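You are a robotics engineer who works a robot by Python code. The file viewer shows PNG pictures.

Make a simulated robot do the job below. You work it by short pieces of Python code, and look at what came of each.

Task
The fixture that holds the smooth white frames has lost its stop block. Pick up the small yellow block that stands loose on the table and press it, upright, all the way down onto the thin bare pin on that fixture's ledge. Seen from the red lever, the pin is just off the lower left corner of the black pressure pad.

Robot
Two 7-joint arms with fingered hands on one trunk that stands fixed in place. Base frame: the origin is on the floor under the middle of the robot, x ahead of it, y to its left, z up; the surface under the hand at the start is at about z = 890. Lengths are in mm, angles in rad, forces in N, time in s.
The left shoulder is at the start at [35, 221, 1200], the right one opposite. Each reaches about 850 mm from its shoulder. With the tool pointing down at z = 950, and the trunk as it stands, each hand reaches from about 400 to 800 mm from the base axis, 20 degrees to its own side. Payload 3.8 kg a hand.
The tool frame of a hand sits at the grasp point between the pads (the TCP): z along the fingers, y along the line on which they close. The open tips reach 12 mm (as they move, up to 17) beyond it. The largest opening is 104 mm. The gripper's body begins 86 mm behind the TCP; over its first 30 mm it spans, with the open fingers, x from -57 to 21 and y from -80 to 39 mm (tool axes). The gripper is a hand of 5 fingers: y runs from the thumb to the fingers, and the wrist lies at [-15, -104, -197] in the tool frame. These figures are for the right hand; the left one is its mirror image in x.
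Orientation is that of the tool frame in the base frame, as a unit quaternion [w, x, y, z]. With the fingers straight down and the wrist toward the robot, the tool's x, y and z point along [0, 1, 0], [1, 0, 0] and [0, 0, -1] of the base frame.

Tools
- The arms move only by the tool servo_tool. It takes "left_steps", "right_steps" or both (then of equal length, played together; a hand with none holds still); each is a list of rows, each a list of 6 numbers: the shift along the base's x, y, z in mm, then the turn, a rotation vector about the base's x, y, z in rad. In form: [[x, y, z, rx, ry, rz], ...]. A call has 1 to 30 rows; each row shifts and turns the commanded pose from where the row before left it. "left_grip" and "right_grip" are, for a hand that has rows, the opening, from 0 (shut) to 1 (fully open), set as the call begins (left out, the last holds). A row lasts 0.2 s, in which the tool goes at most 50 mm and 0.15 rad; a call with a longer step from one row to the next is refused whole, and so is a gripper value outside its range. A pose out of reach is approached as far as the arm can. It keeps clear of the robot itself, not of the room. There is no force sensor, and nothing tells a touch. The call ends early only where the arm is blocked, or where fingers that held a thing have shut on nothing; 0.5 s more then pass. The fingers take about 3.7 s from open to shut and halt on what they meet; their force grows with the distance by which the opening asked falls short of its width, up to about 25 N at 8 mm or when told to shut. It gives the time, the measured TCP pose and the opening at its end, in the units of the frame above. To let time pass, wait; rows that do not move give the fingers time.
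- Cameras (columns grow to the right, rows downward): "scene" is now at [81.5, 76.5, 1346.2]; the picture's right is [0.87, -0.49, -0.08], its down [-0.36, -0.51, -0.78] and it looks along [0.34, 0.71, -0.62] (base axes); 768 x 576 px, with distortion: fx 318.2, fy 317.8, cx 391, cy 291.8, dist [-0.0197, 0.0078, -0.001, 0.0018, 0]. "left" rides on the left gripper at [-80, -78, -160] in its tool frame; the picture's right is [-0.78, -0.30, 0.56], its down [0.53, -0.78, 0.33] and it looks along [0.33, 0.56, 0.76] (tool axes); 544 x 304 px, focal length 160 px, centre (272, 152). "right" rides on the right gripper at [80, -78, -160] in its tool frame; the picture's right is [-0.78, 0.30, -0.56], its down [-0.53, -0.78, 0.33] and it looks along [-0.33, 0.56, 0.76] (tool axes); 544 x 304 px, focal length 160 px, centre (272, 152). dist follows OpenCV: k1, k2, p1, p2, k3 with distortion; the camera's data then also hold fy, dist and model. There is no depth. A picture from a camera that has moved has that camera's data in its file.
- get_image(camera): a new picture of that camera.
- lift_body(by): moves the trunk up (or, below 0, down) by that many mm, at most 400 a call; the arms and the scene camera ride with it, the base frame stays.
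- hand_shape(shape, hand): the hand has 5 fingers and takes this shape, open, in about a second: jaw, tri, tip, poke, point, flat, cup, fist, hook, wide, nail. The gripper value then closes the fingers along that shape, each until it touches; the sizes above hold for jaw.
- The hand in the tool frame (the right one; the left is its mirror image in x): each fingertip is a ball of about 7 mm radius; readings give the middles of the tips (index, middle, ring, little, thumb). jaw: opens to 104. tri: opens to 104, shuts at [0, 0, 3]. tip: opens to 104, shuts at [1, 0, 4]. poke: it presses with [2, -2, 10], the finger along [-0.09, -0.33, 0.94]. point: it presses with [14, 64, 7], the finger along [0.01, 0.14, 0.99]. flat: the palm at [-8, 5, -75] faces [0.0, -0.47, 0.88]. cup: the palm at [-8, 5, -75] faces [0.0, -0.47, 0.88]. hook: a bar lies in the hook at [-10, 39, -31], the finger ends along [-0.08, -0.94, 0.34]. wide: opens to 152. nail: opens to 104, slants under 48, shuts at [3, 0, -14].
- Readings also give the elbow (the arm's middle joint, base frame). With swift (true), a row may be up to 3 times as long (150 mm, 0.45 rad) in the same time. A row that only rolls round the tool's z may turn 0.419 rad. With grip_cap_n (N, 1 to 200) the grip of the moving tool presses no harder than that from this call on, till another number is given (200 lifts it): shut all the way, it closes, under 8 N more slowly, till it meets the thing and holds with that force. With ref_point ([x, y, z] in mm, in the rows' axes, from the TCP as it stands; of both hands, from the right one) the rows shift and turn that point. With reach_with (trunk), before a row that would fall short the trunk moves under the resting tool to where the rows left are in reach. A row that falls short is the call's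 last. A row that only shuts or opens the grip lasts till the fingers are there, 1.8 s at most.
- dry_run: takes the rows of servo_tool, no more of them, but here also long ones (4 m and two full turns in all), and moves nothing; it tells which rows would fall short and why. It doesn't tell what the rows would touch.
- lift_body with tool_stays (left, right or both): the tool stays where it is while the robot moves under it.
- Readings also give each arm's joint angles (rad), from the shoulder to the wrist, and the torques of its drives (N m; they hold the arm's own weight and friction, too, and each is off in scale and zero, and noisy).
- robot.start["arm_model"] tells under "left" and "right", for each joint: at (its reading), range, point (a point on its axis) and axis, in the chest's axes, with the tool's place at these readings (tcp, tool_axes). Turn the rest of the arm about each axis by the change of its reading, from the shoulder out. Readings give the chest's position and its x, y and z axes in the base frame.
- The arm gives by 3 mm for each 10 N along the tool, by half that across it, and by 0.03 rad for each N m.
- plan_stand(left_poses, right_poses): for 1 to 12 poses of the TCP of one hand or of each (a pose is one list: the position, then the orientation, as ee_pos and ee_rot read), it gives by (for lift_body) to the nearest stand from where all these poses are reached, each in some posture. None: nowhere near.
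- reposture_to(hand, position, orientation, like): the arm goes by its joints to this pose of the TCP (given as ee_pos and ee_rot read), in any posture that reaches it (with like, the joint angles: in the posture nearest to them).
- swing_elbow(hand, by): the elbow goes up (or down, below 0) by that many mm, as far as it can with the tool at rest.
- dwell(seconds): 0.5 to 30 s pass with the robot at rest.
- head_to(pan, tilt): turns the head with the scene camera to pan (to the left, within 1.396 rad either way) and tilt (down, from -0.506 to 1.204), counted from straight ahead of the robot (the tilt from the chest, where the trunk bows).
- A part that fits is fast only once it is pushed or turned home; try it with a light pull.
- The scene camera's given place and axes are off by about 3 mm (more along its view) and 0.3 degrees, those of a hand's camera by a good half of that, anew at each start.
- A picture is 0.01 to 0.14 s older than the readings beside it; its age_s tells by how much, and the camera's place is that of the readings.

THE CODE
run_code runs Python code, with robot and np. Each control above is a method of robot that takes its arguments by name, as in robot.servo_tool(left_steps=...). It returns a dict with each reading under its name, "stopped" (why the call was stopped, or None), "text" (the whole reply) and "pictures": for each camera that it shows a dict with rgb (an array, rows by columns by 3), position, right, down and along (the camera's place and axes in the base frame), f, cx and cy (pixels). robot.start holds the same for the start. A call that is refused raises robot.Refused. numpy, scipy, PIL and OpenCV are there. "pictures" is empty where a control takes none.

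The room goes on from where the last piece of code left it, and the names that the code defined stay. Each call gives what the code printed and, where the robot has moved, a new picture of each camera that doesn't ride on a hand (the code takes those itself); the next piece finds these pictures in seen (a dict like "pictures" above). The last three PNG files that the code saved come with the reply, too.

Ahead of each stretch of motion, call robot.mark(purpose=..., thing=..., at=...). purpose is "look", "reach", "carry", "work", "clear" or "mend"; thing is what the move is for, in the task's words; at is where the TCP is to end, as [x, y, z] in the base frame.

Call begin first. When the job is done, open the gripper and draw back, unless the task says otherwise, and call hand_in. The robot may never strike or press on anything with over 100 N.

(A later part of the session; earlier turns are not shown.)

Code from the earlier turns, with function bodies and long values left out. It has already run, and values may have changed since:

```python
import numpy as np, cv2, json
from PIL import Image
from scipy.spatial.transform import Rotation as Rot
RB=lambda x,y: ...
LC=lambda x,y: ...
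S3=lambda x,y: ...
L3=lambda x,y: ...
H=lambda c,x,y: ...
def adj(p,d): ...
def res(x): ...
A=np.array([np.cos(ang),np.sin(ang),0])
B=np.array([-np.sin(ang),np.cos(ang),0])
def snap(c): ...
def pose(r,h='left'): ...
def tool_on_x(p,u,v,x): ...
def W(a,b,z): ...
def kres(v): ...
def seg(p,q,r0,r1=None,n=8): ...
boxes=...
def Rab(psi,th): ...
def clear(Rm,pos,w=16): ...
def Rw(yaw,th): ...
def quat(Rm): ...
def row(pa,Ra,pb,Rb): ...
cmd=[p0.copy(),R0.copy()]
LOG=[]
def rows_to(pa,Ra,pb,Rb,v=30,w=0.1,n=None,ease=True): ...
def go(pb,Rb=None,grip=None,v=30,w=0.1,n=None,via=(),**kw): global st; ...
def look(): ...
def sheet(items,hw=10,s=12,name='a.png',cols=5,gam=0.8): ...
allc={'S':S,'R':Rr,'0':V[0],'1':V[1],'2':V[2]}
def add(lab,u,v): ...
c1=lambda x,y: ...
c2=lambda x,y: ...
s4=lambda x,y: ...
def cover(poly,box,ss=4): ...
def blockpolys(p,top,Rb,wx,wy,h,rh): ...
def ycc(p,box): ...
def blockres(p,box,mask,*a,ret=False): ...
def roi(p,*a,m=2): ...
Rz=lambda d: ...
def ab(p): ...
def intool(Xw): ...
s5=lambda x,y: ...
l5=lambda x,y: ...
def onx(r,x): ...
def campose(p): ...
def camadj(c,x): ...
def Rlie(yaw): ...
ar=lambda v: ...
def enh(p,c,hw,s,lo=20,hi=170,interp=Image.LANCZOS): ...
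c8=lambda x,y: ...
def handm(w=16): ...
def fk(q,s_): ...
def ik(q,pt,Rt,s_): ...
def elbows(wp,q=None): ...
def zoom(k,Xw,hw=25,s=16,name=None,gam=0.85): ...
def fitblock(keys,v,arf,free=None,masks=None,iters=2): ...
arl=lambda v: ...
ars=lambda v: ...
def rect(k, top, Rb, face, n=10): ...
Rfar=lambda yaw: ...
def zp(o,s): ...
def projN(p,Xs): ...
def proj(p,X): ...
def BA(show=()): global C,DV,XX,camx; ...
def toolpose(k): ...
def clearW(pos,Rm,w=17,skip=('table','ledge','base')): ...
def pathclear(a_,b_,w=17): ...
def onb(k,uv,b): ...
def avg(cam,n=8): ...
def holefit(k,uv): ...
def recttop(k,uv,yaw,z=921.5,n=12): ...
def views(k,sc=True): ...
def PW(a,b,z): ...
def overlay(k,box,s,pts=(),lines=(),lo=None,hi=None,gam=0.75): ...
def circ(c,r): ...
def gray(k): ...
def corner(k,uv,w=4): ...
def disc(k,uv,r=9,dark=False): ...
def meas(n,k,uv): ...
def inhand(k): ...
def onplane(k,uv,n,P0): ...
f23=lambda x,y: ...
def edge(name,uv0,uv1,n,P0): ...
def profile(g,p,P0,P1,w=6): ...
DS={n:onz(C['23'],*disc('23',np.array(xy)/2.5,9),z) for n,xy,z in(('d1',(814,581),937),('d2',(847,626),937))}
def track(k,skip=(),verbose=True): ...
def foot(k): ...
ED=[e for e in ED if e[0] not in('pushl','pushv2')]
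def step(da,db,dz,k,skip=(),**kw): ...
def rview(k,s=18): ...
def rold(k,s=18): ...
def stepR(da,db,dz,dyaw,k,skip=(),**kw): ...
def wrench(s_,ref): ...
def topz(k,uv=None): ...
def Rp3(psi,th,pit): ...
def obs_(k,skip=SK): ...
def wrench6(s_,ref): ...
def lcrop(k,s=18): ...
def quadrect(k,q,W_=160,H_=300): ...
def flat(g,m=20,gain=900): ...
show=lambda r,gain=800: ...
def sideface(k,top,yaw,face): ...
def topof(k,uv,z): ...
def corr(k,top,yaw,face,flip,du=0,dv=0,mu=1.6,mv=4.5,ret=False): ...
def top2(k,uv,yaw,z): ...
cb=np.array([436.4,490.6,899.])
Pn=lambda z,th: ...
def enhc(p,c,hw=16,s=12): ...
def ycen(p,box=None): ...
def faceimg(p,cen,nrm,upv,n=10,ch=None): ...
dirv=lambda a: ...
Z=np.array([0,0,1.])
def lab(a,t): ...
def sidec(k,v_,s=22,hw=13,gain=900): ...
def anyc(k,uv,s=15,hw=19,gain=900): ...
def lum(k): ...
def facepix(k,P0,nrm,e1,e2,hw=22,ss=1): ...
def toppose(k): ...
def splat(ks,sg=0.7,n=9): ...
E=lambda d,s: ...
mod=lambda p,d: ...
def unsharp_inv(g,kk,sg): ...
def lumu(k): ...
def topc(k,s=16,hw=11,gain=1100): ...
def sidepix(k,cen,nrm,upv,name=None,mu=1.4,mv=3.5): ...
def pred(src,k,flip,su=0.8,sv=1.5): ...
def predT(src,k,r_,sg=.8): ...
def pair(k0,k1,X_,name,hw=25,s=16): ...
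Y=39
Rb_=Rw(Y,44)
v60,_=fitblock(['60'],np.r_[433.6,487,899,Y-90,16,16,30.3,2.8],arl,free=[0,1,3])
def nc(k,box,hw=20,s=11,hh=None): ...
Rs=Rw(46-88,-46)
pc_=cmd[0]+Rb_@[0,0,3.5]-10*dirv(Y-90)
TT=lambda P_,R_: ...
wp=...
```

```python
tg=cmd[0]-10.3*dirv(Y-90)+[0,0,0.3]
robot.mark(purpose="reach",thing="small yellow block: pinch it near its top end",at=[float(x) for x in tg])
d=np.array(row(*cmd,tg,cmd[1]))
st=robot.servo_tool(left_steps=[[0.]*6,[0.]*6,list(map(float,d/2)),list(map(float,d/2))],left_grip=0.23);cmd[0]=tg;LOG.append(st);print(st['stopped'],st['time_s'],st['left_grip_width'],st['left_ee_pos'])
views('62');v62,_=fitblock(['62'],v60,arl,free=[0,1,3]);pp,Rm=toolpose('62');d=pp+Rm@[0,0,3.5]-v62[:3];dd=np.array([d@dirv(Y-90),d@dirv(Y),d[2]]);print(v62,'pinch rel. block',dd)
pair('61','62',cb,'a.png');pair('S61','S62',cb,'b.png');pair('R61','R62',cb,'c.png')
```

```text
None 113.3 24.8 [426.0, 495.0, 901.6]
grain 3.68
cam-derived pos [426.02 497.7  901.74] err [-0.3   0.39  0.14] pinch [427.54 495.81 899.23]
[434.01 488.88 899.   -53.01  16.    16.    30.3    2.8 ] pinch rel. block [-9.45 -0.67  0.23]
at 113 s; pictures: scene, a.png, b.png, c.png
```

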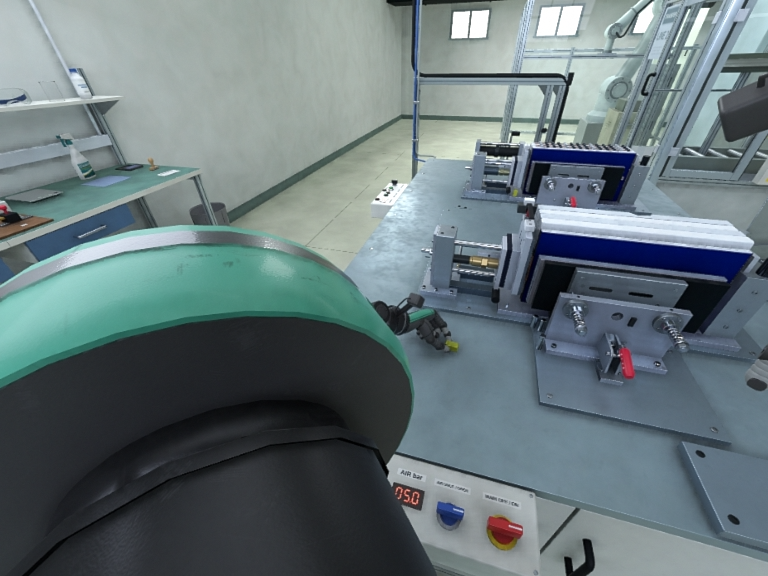

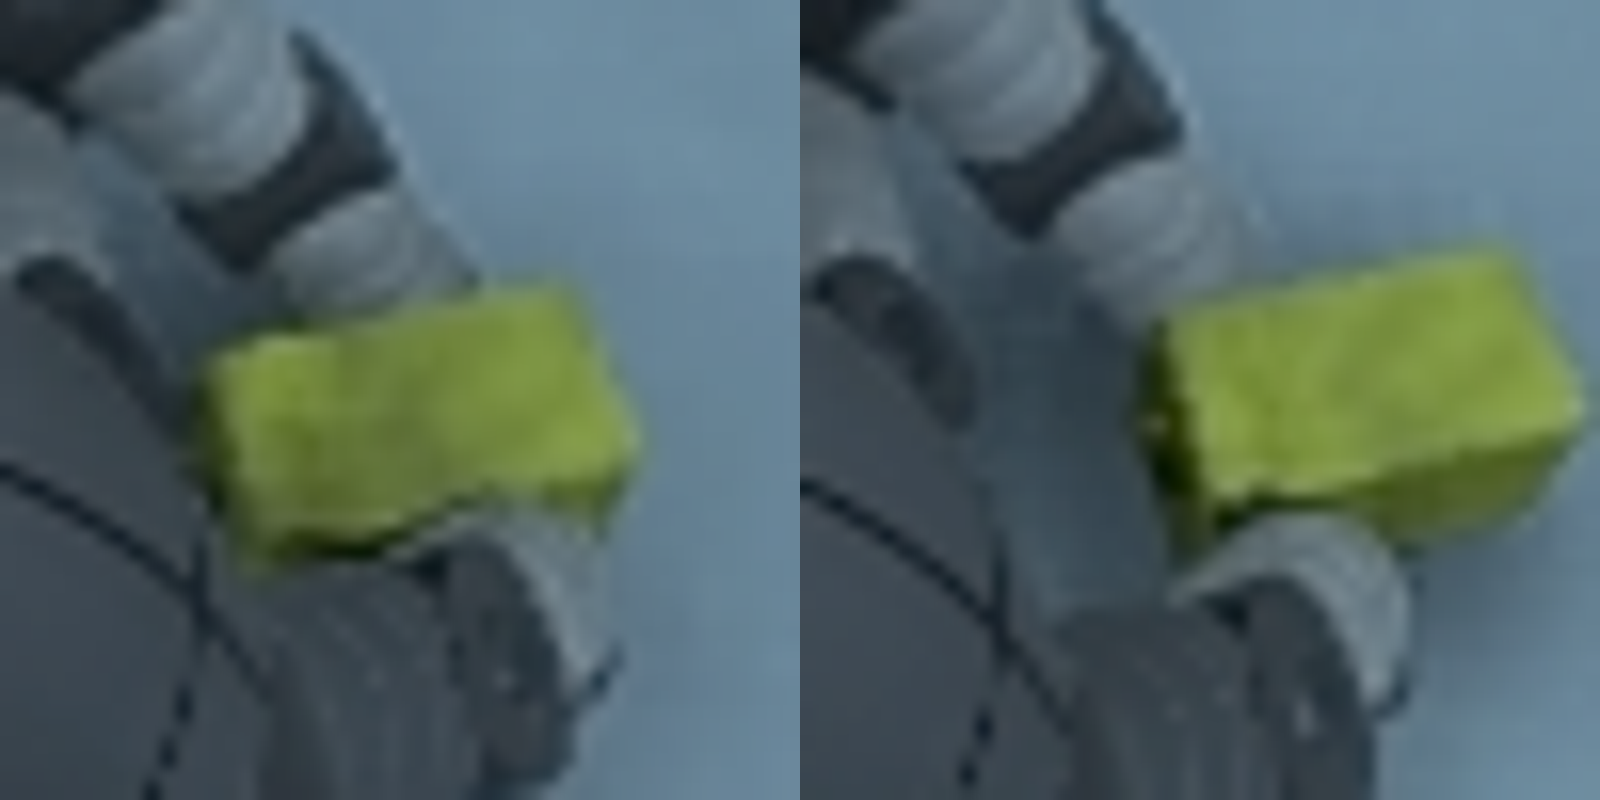

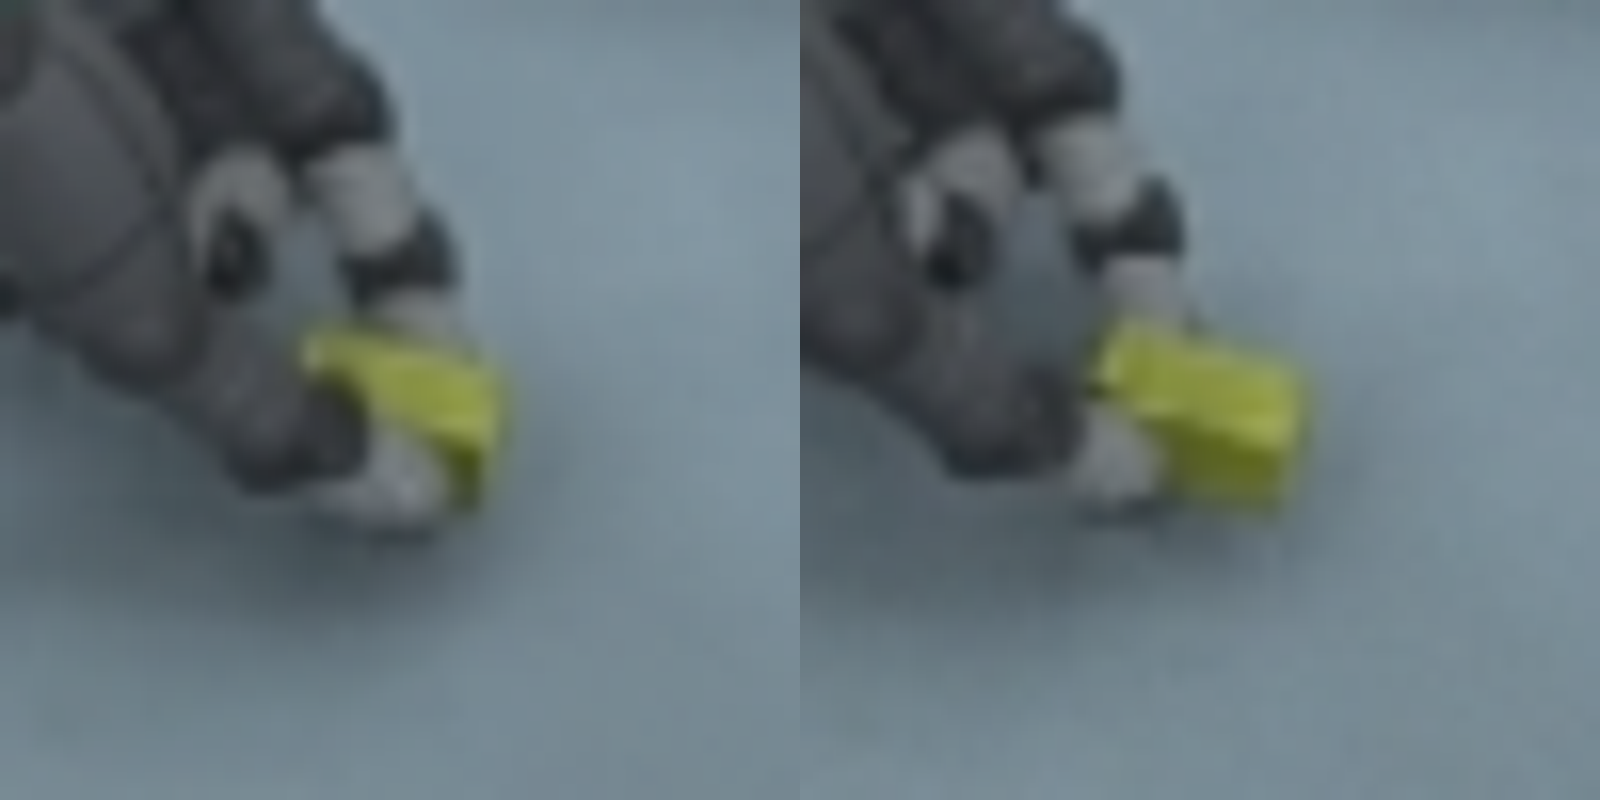

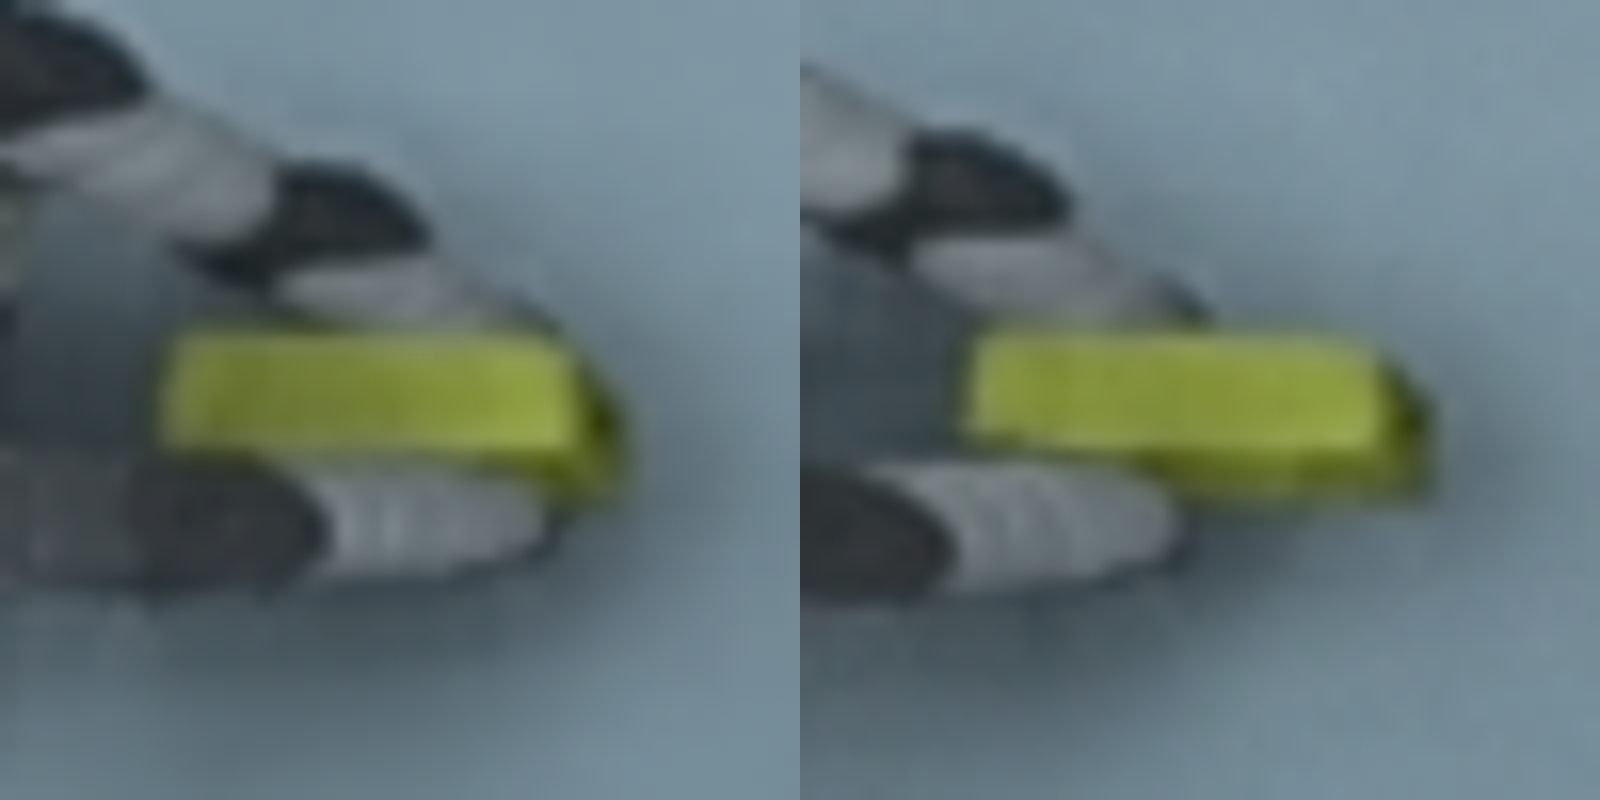

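```python
go(cmd[0]+1.5*dirv(Y-90),n=1)
st=robot.servo_tool(left_steps=[[0,0,0,0,0,0]],left_grip=0.0,grip_cap_n=8);LOG.append(st);print(st['stopped'],st['time_s'],st['left_grip_width'],st['left_fingertips'][0],st['left_fingertips'][4],st['left_ee_pos'])
views('63');allc['63']['rgb']=avg('left',8);C['63']=camadj('63',camx)
v63,_=fitblock(['63'],v62,arl,free=[0,1,3]);pp,Rm=toolpose('63');d=pp+Rm@[0,0,3.5]-v63[:3];dd=np.array([d@dirv(Y-90),d@dirv(Y),d[2]]);print(v63,'pinch rel. block',dd)
pair('62','63',cb,'a.png',20,20);pair('S62','S63',cb,'b.png');pair('R62','R63',cb,'c.png');print(np.round(proj(C['62'],cb))-20)
```

```text
stopped None t 114.0 pos [426.7 495.6 902.8] err [-0.56 -0.54  1.2 ] roterr deg [ 0.11  0.08 -0.08] w 23.6
 tips [0.2, 19.7, 3.9] [0.6, -21.8, 4.1] q [-0.321, 0.616, 0.452, 1.506, 1.337, -0.665, 0.194] tau [2.05, 10.94, 4.87, 4.7, 0.16, 0.34, 0.0] elbow [-37.4, 400.3, 1093.1] chest [-25.3, 0.2, 1318.3]
None 115.3 14.0 [-0.9, 13.1, 4.5] [-1.4, -14.6, 3.1] [426.5, 495.2, 901.6]
grain 4.9
cam-derived pos [426.74 497.2  900.81] err [-0.52  1.06 -0.79] pinch [428.27 495.31 898.29]
grain 3.09
[432.68 487.39 899.   -53.21  16.    16.    30.3    2.8 ] pinch rel. block [-8.93  1.56 -0.71]
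[264. 158.]
at 115 s; pictures: scene, a.png, b.png, c.png
```

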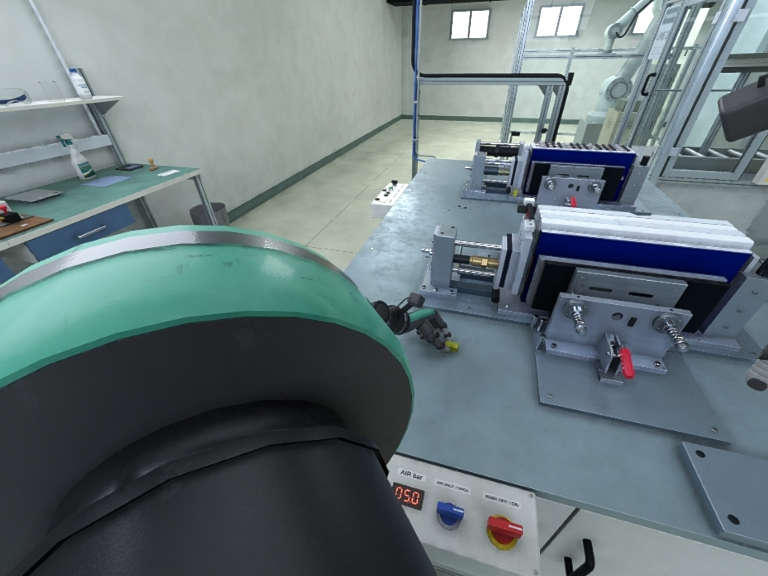

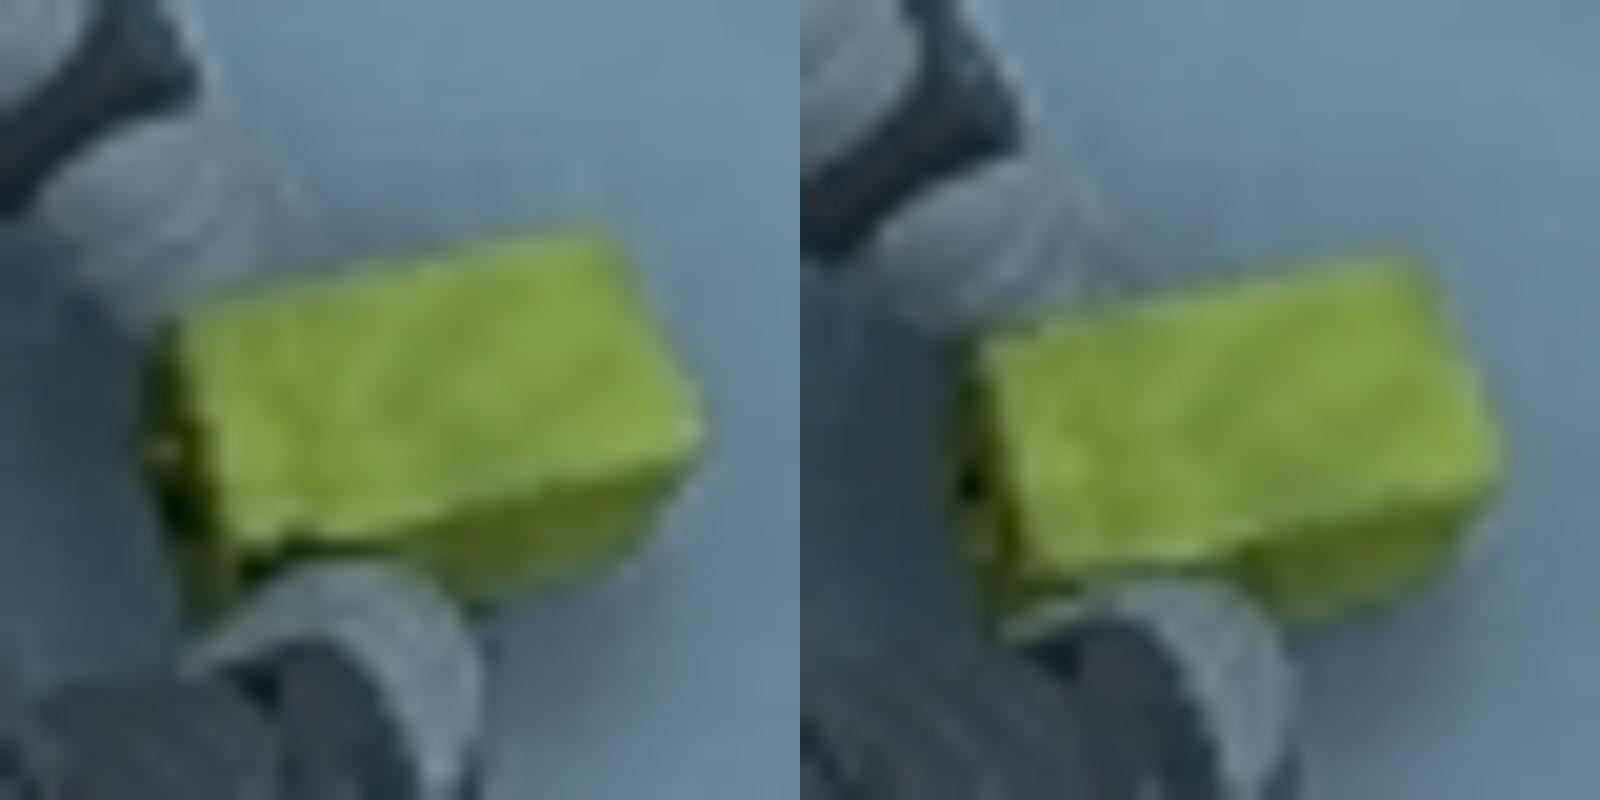

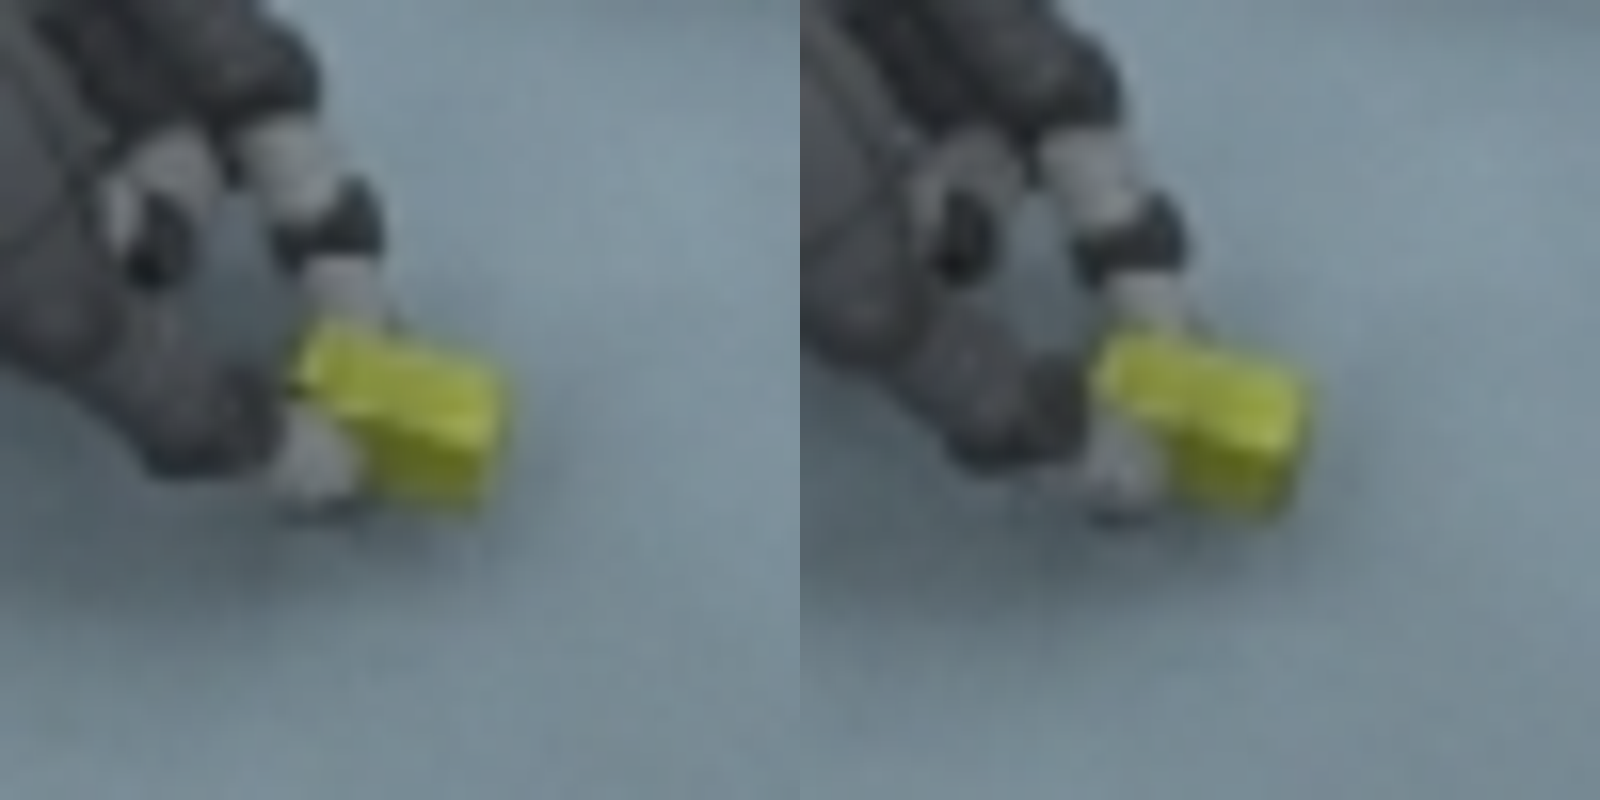

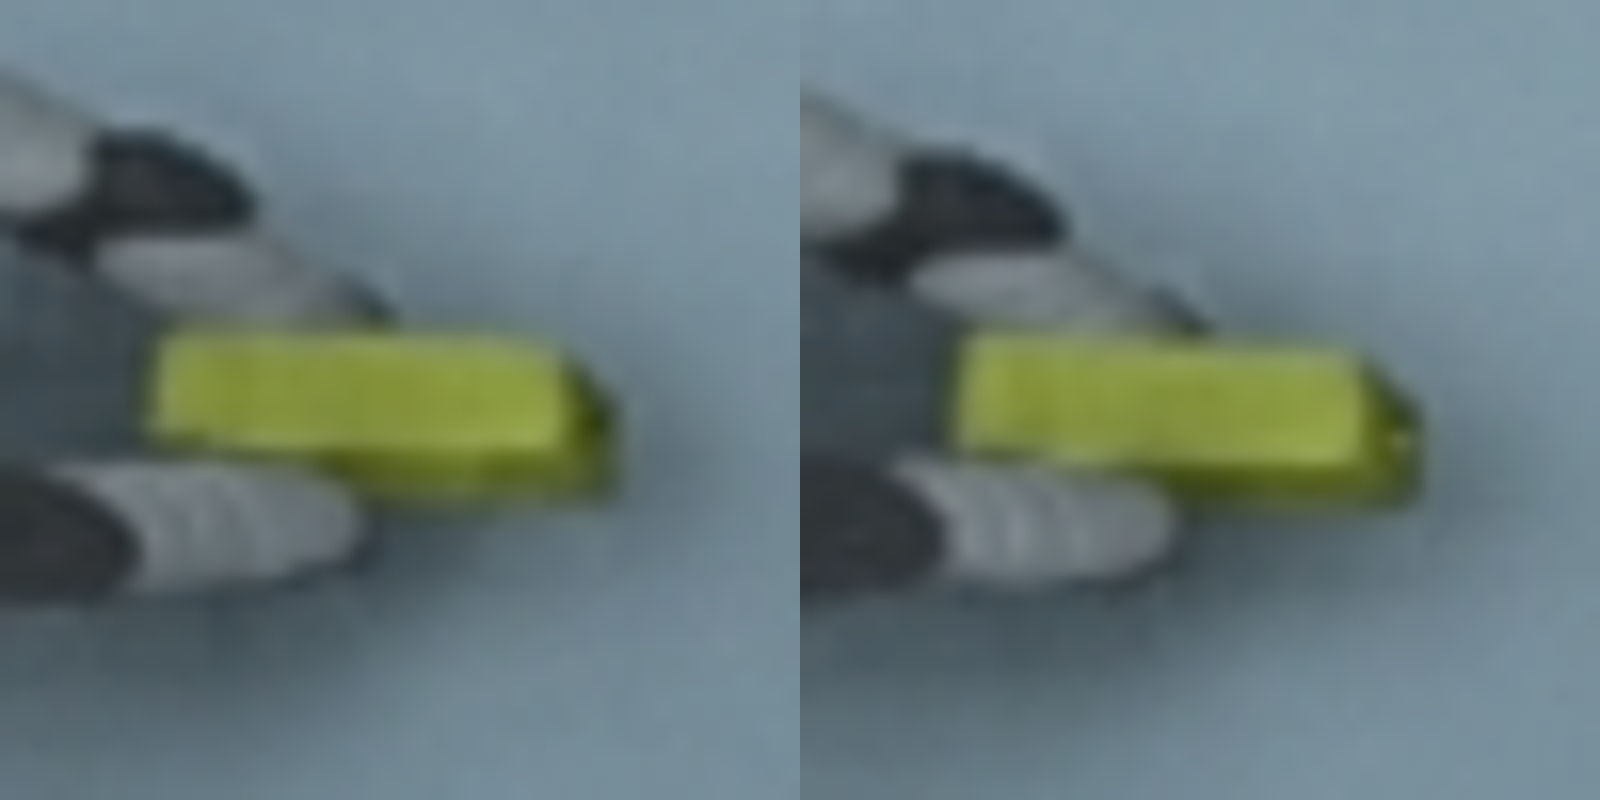

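```python
pp,Rm=toolpose('63');cT=Rm.T@(v63[:3]-pp);uT=Rm.T@(-dirv(v63[3]));nT=Rm.T@Z;print(cT,uT,nT)
Rs=Rw(46-87,-46)
u_=Rs@uT;Rs=Rot.from_rotvec(0.7*np.cross(u_,Z)).as_matrix()@Rs;print(u_@A,u_@B)
pc_=cmd[0]+Rb_@[0,0,3.5]
wp=[tuple(cmd),TT(pc_+[2,0,16],Rw(Y-2,39)),TT(PW(-72,-112,948),Rw(0,-4)),TT(PW(0,-40,964),Rs)]
print([pathclear(wp[i],wp[i+1],15) for i in range(len(wp)-1)])
robot.mark(purpose="carry",thing="small yellow block to the pin",at=[float(x) for x in TT(PW(0,0,941),Rs)[0]])
rows=rows_to(*wp[0],*wp[1],n=2,ease=False)+rows_to(*wp[1],*wp[2],v=30,w=0.115,ease=False)+rows_to(*wp[2],*wp[3],v=30,w=0.115,ease=False)
st=robot.servo_tool(left_steps=rows);LOG.append(st);cmd[0],cmd[1]=wp[-1]
print(st['stopped'],st['time_s'],st['left_ee_pos'],cmd[0],st['left_grip_width'],st['left_elbow'],st['left_joint angles'],st['chest position'],st['left_joint torques'])
views('64');allc['R64']['rgb']=avg('right',6);allc['S64']['rgb']=avg('scene',3)
overlay('64',(0,0,544,304),3,[PW(0,0,934.3),PW(0,0,916.8)]).save('a.png');overlay('64',(250,140,340,220),12,[PW(0,0,934.3),PW(0,0,916.8)]).save('b.png')
im=Image.new('RGB',(1600,800));im.paste(zoom('S64',PW(0,-15,940),25,16),(0,0));im.paste(zoom('R64',PW(0,-15,940),25,16),(800,0));im.save('c.png')
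```

```text
[-6.92 -1.55  9.19] [ 0.72  0.04 -0.69] [-0.69 -0.   -0.72]
0.037531564123393826 0.0022040173213305216
[(np.float64(137.8), 'cyl'), (np.float64(77.9), 'knob'), (np.float64(28.3), 'pad')]
None 119.8 [606.7, 480.4, 965.8] [608.25 484.87 966.43] 13.5 [113.2, 444.4, 1161.1] [0.433, 0.923, -0.456, 1.318, 0.817, -0.485, -0.815] [-26.2, -0.4, 1319.5] [10.09, 11.01, 7.71, 3.88, 0.01, 1.19, 0.12]
grain 3.89
cam-derived pos [607.16 481.53 965.42] err [-1.08 -3.33 -1.01] pinch [608.85 483.4  962.99]
grain 1.84
grain 0.55
S64 origin 483 279 scale 16
R64 origin 69 34 scale 16
at 120 s; pictures: scene, a.png, b.png, c.png
```

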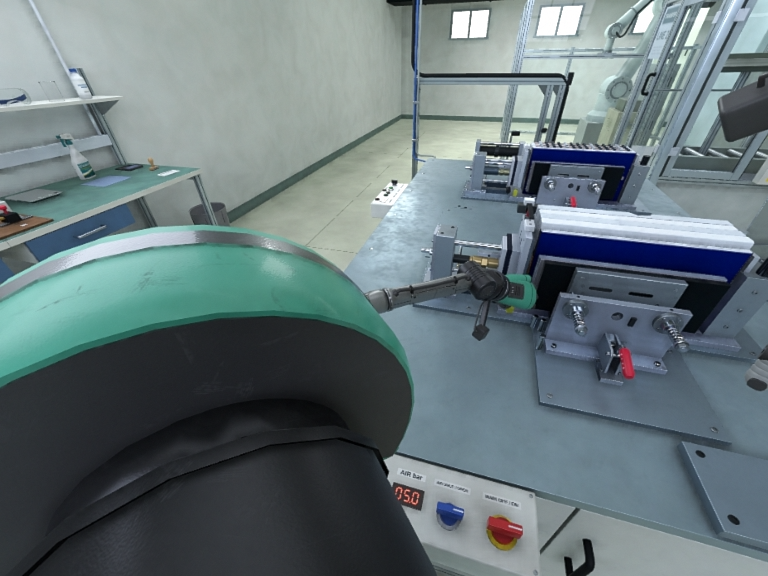

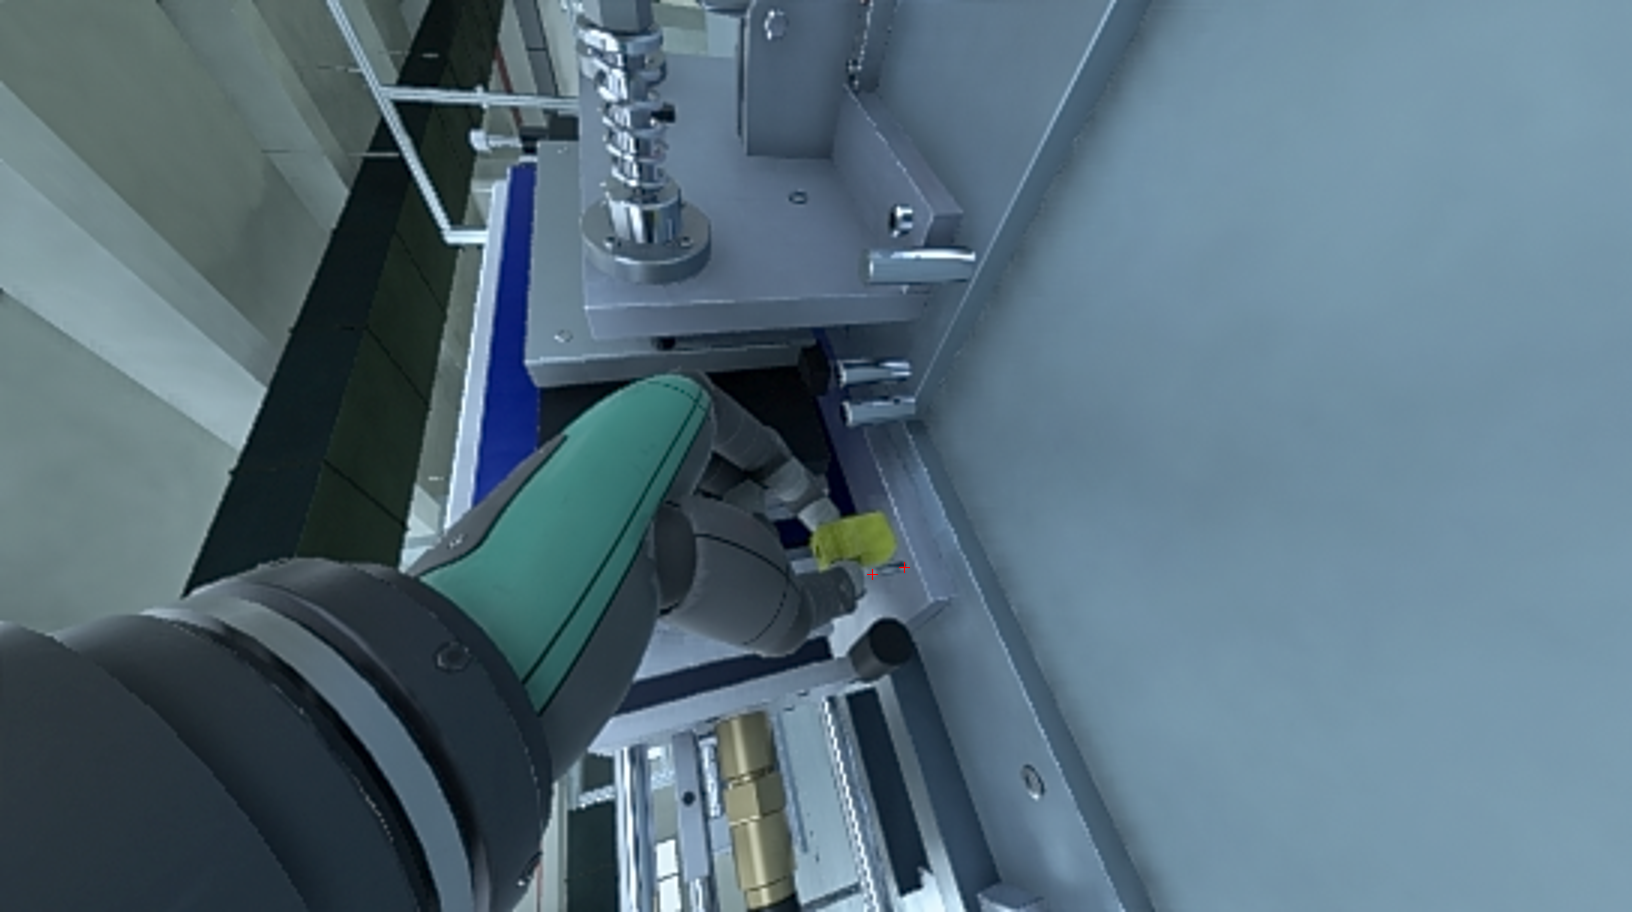

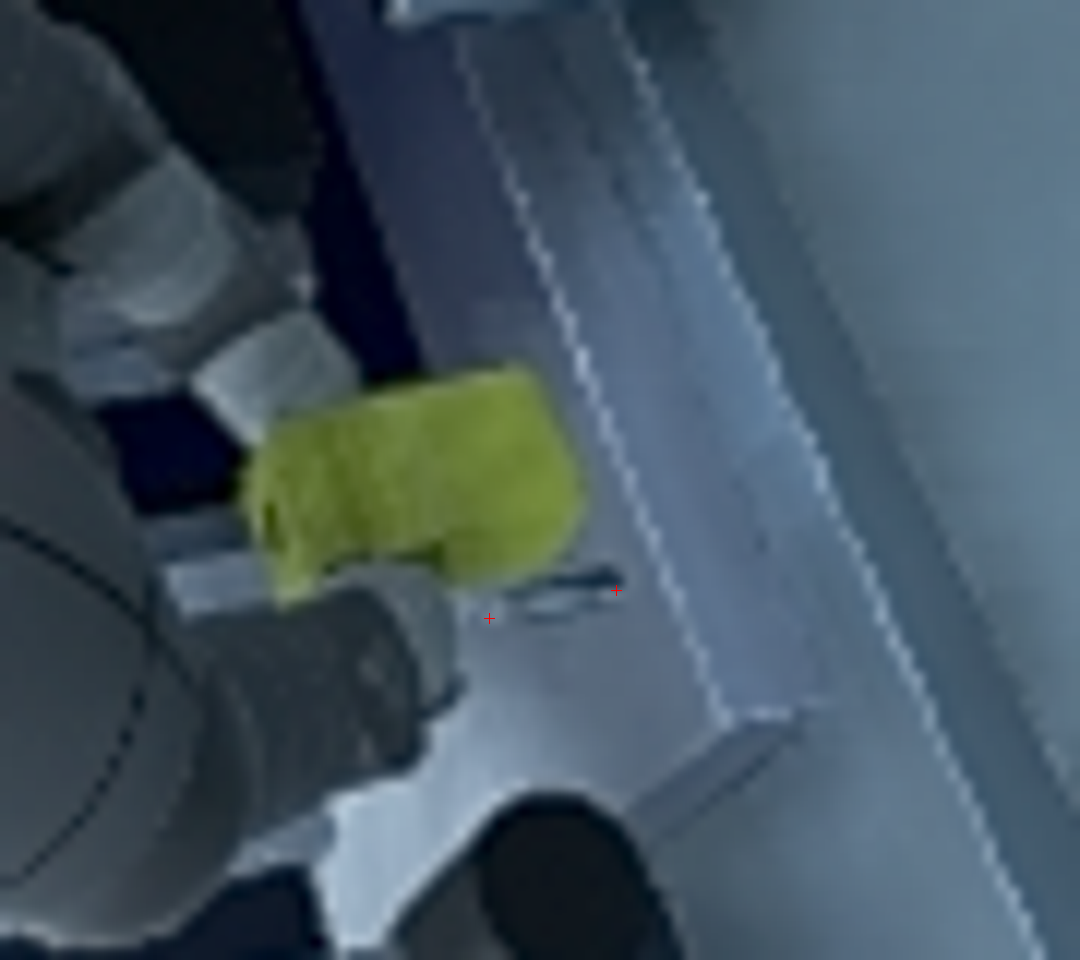

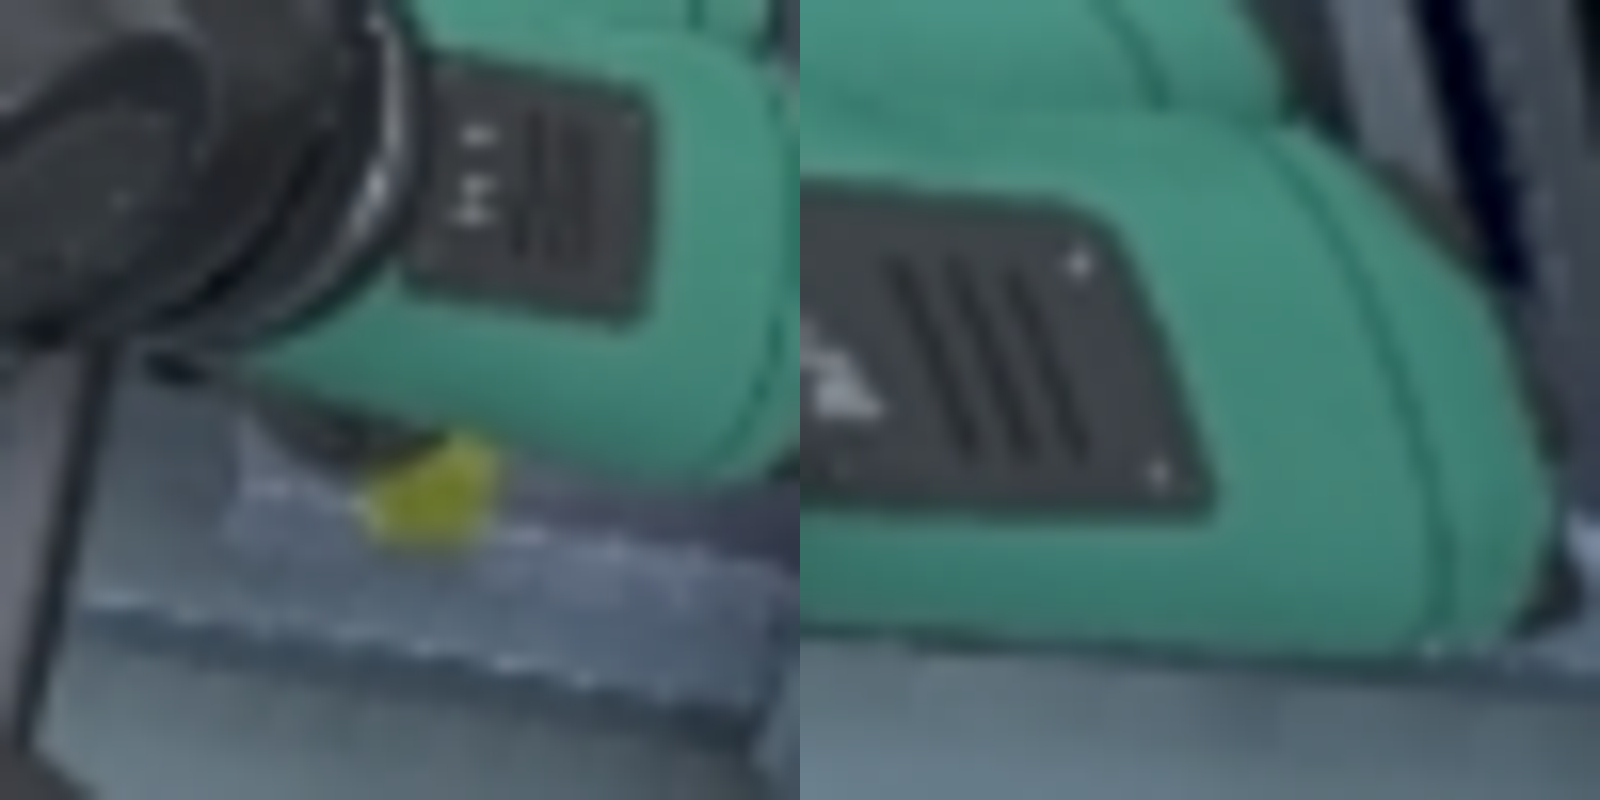

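```python
allc['64']['rgb']=avg('left',10);C['64']=camadj('64',camx)
RB0=np.c_[nT,np.cross(uT,nT),uT]
def blk(k,x=np.zeros(6)):
    pp,Rm=toolpose(k);Rb=Rm@RB0@Rot.from_rotvec(np.radians(x[3:6])).as_matrix();c=pp+Rm@(cT+RB0@x[:3]);return c,Rb
def wire(c,Rb,w=8):
    cs=[np.array([sx*w,sy*w,0]) for sx,sy in((1,1),(1,-1),(-1,-1),(-1,1),(1,1))];h=np.array([0,0,15.15])
    return [[c+Rb@(q+h) for q in cs],[c+Rb@(q-h) for q in cs]]+[[c+Rb@(q+h),c+Rb@(q-h)] for q in cs[:4]]
def yimg(k):
    a=allc[k]['rgb'].astype(float);return a
im=Image.new('RGB',(1920,864))
for i,k in enumerate(('63','64')):
    c,Rb=blk(k);im.paste(overlay(k,(265,162,305,198),24,[c+15.15*Rb[:,2],c-15.15*Rb[:,2]]+([PW(0,0,934.3),PW(0,0,916.8)] if i else []),wire(c,Rb)),(960*i,0))
im.save('a.png')
LN={'ledgefront':[PW(-22,-11,916.8),PW(60,-11,916.8)],'ledgeleft':[PW(-22,-11,916.8),PW(-22,30,916.8)]}
kb=boxes['knob'];kc=(np.array(kb[0])+kb[1])/2;circk=[PW(kc[0]+10.5*np.cos(t),kb[0][1],kc[2]+10.5*np.sin(t)) for t in np.linspace(0,6.3,30)]
overlay('64',(255,70,345,235),8,list(DS.values())+[PW(0,0,934.3),PW(0,0,916.8)],[[e[1],e[2]] for e in ED]+[circk]).save('b.png')
print({n:ab(v) for n,v in DS.items()},[(e[0],ab(e[1]),ab(e[2]),e[3]) for e in ED])
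c,Rb=blk('64');print('foot',ab(c-15.15*Rb[:,2]),'top',ab(c+15.15*Rb[:,2]))
```

```text
grain 3.06
{'d1': array([ 66.2 , -45.11, 937.  ]), 'd2': array([ 83.48, -55.23, 937.  ])} [('ledge', array([ 11.55, -13.86, 916.81]), array([ 32.62, -14.68, 916.81]), np.float64(0.19999999999997797)), ('plateback1', array([  47.1 ,   12.63, 1079.29]), array([  66.54,   12.41, 1079.29]), np.float64(0.19999999999997797)), ('plateback2', array([  96.35,   11.99, 1079.29]), array([ 115.56,   11.7 , 1079.29]), np.float64(0.4999999999999769)), ('pink1', array([  56.03,   -9.92, 1078.69]), array([  71.7 ,   -9.78, 1078.69]), np.float64(-0.2000000000000206)), ('pink2', array([  97.98,   -9.77, 1078.69]), array([ 114.97,   -9.89, 1078.69]), np.float64(1.1999999999999744)), ('plateleft', array([  44.72,   10.44, 1079.29]), array([  44.51,    1.15, 1079.29]), np.float64(0.5999999999999766)), ('pinkleft', array([  45.97,   -3.9 , 1079.29]), array([  46.19,   -8.43, 1079.29]), np.float64(0.09999999999997833)), ('pushv', array([  19.17,   14.81, 1029.07]), array([ 19.73,  14.81, 984.46]), np.float64(0.19999999999997797)), ('base', array([ 16.33, -33.27, 903.61]), array([ 49.31, -34.42, 903.61]), np.float64(-1.500000000000016)), ('brktop', array([-208.63,   60.65, 1084.93]), array([-205.19,  105.38, 1084.93]), np.float64(-0.30000000000002025)), ('brkv', array([-215.23,   50.  , 1071.77]), array([-208.73,   50.  , 1034.73]), np.float64(1.299999999999974))]
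foot [ -0.   -43.99 938.88] top [  0.43 -43.92 969.18]
at 120 s; pictures: a.png, b.png
```

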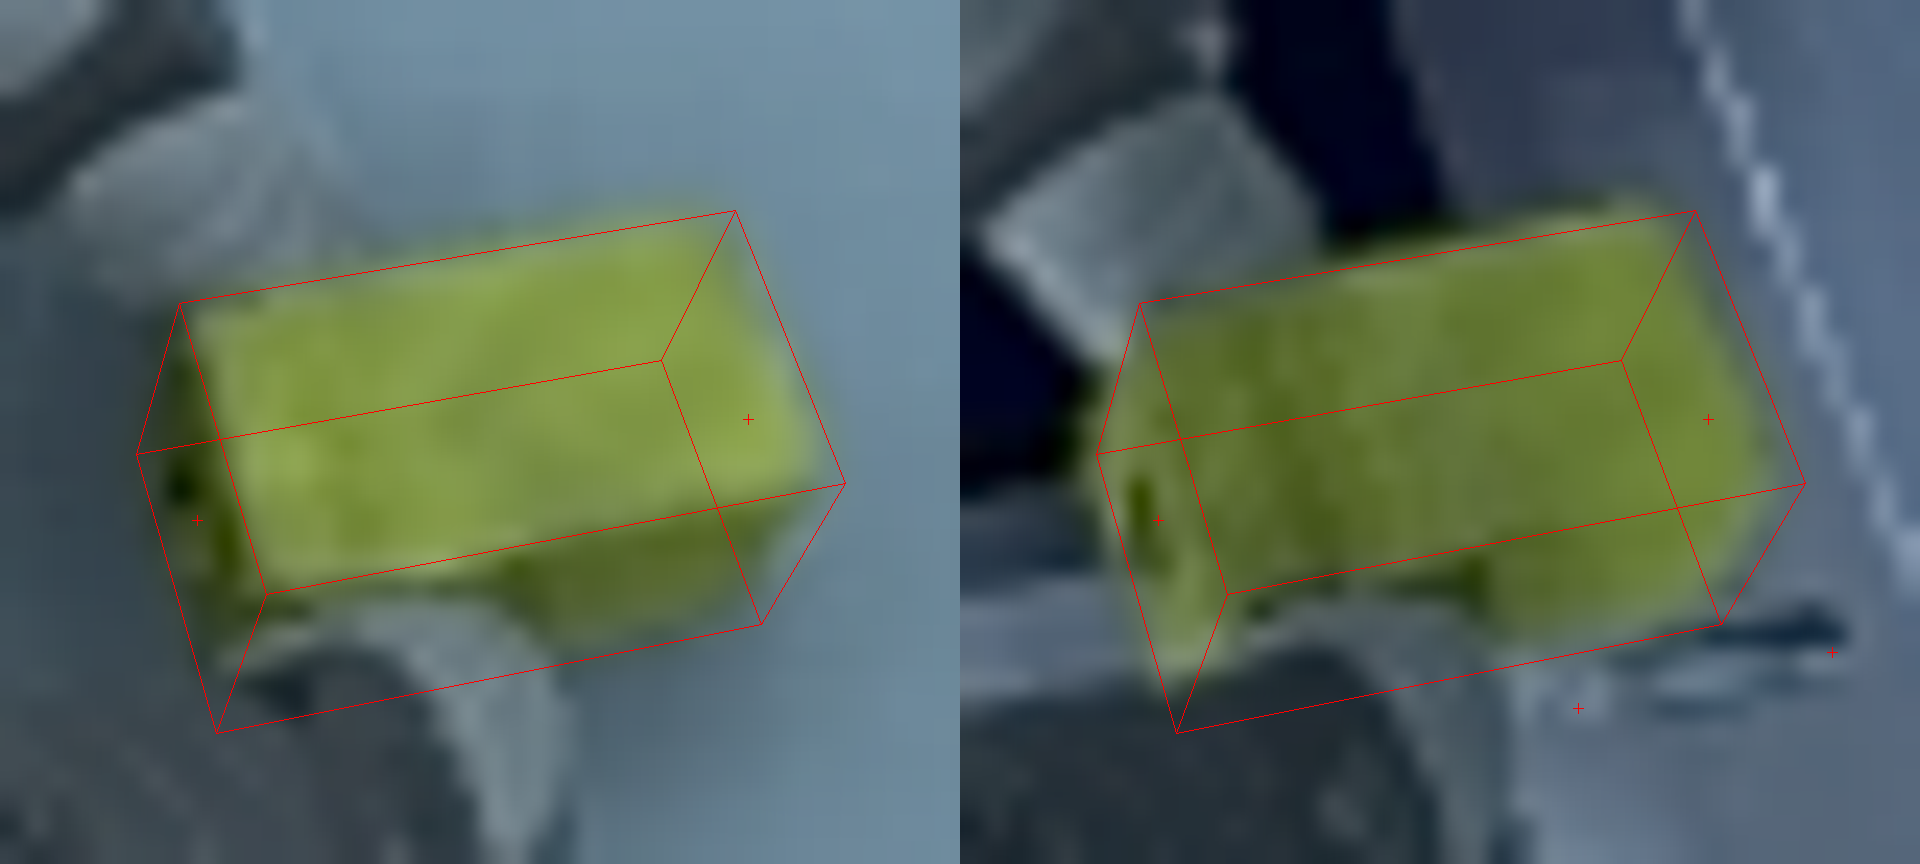

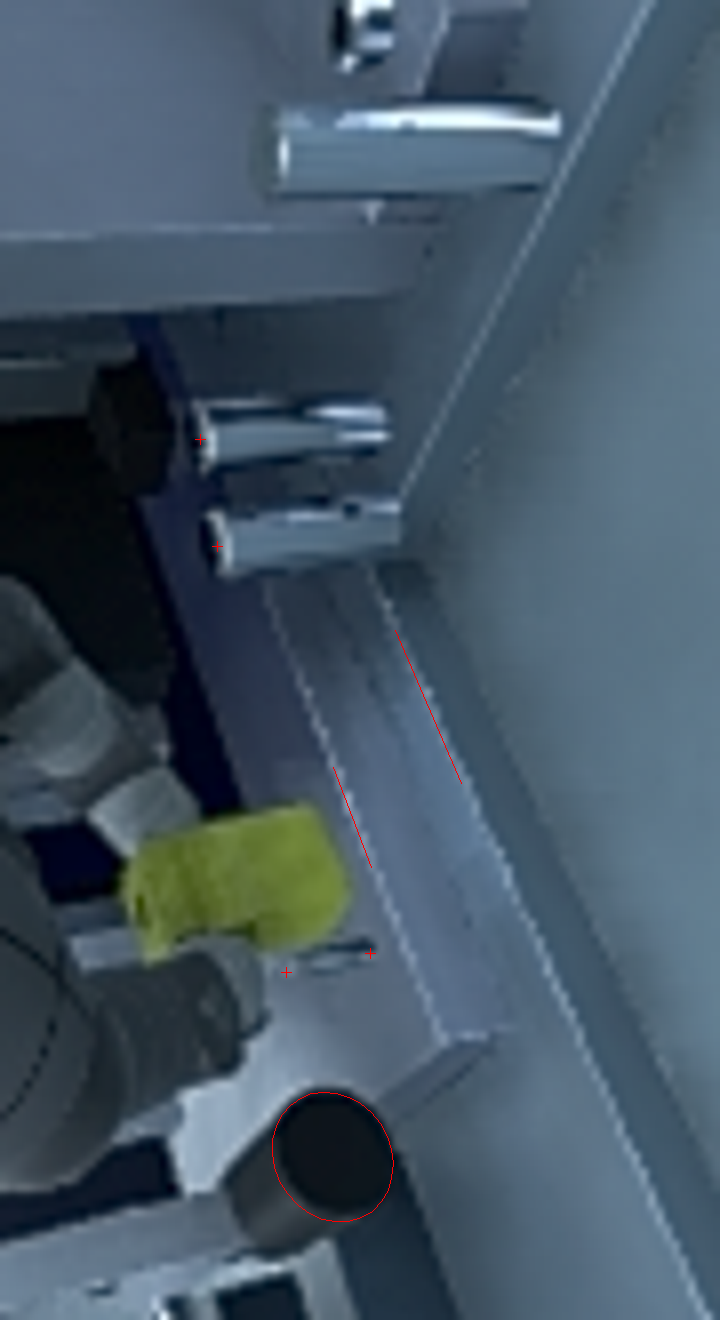

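```python
cT=cT+1.3*uT+np.array([0,-0.25,0]);HB=14.45
def wire(c,Rb,w=7.7):
    cs=[np.array([sx*w,sy*w,0]) for sx,sy in((1,1),(1,-1),(-1,-1),(-1,1),(1,1))];h=np.array([0,0,HB])
    return [[c+Rb@(q+h) for q in cs],[c+Rb@(q-h) for q in cs]]+[[c+Rb@(q+h),c+Rb@(q-h)] for q in cs[:4]]
def side(k,prev=None):
    views(k);allc[k]['rgb']=avg('left',8);C[k]=camadj(k,camx);c,Rb=blk(k);print('foot',ab(c-HB*Rb[:,2]),'top',ab(c+HB*Rb[:,2]))
    p_,R_=pose(st);print('by reading',ab(p_+R_@(cT-HB*uT)),'by cmd',ab(cmd[0]+cmd[1]@(cT-HB*uT)))
    bx=(262,152,318,202);im=Image.new('RGB',(1904,850))
    im.paste(overlay(k,bx,17),(0,0));im.paste(overlay(k,bx,17,[c+HB*Rb[:,2],c-HB*Rb[:,2],PW(0,0,934.3),PW(0,0,916.8)],wire(c,Rb)),(952,0));im.save('a.png')
    im=Image.new('RGB',(1400,990));im.paste(overlay(k,(250,60,345,225),6,list(DS.values())+[PW(0,0,934.3),PW(0,0,916.8)],[[e[1],e[2]] for e in ED]+[circk]),(0,0));im.paste(overlay('S'+k,(488,284,528,324),20,[PW(0,0,916.8)]),(590,0));im.save('b.png')
robot.mark(purpose="carry",thing="small yellow block onto the pin",at=[float(x) for x in cmd[0]+43.3*B+[0,0,-24]])
go(cmd[0]+43.3*B+0.2*A+[0,0,-3.5],n=4);side('65');ref5=np.array(st['left_joint torques'])
```

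```text
stopped None t 121.3 pos [639.6 511.7 962.5] err [ 1.13 -4.17 -0.43] roterr deg [-0.14  0.2  -0.22] w 13.5
 tips [-0.6, 13.0, 4.2] [-1.4, -14.6, 3.1] q [0.628, 0.85, -0.548, 1.031, 1.101, -0.447, -1.162] tau [12.78, 10.15, 7.19, 4.12, 0.0, 0.96, 0.23] elbow [153.1, 430.1, 1167.0] chest [-26.6, -0.3, 1319.5]
grain 1.88
cam-derived pos [639.48 512.83 962.69] err [ 1.01 -3.04 -0.24] pinch [641.17 514.69 960.25]
grain 3.13
foot [  1.35   0.95 938.13] top [  1.69   1.04 967.03]
by reading [  2.22   0.19 937.94] by cmd [ -1.48   2.5  938.38]
at 121 s; pictures: scene, a.png, b.png
```

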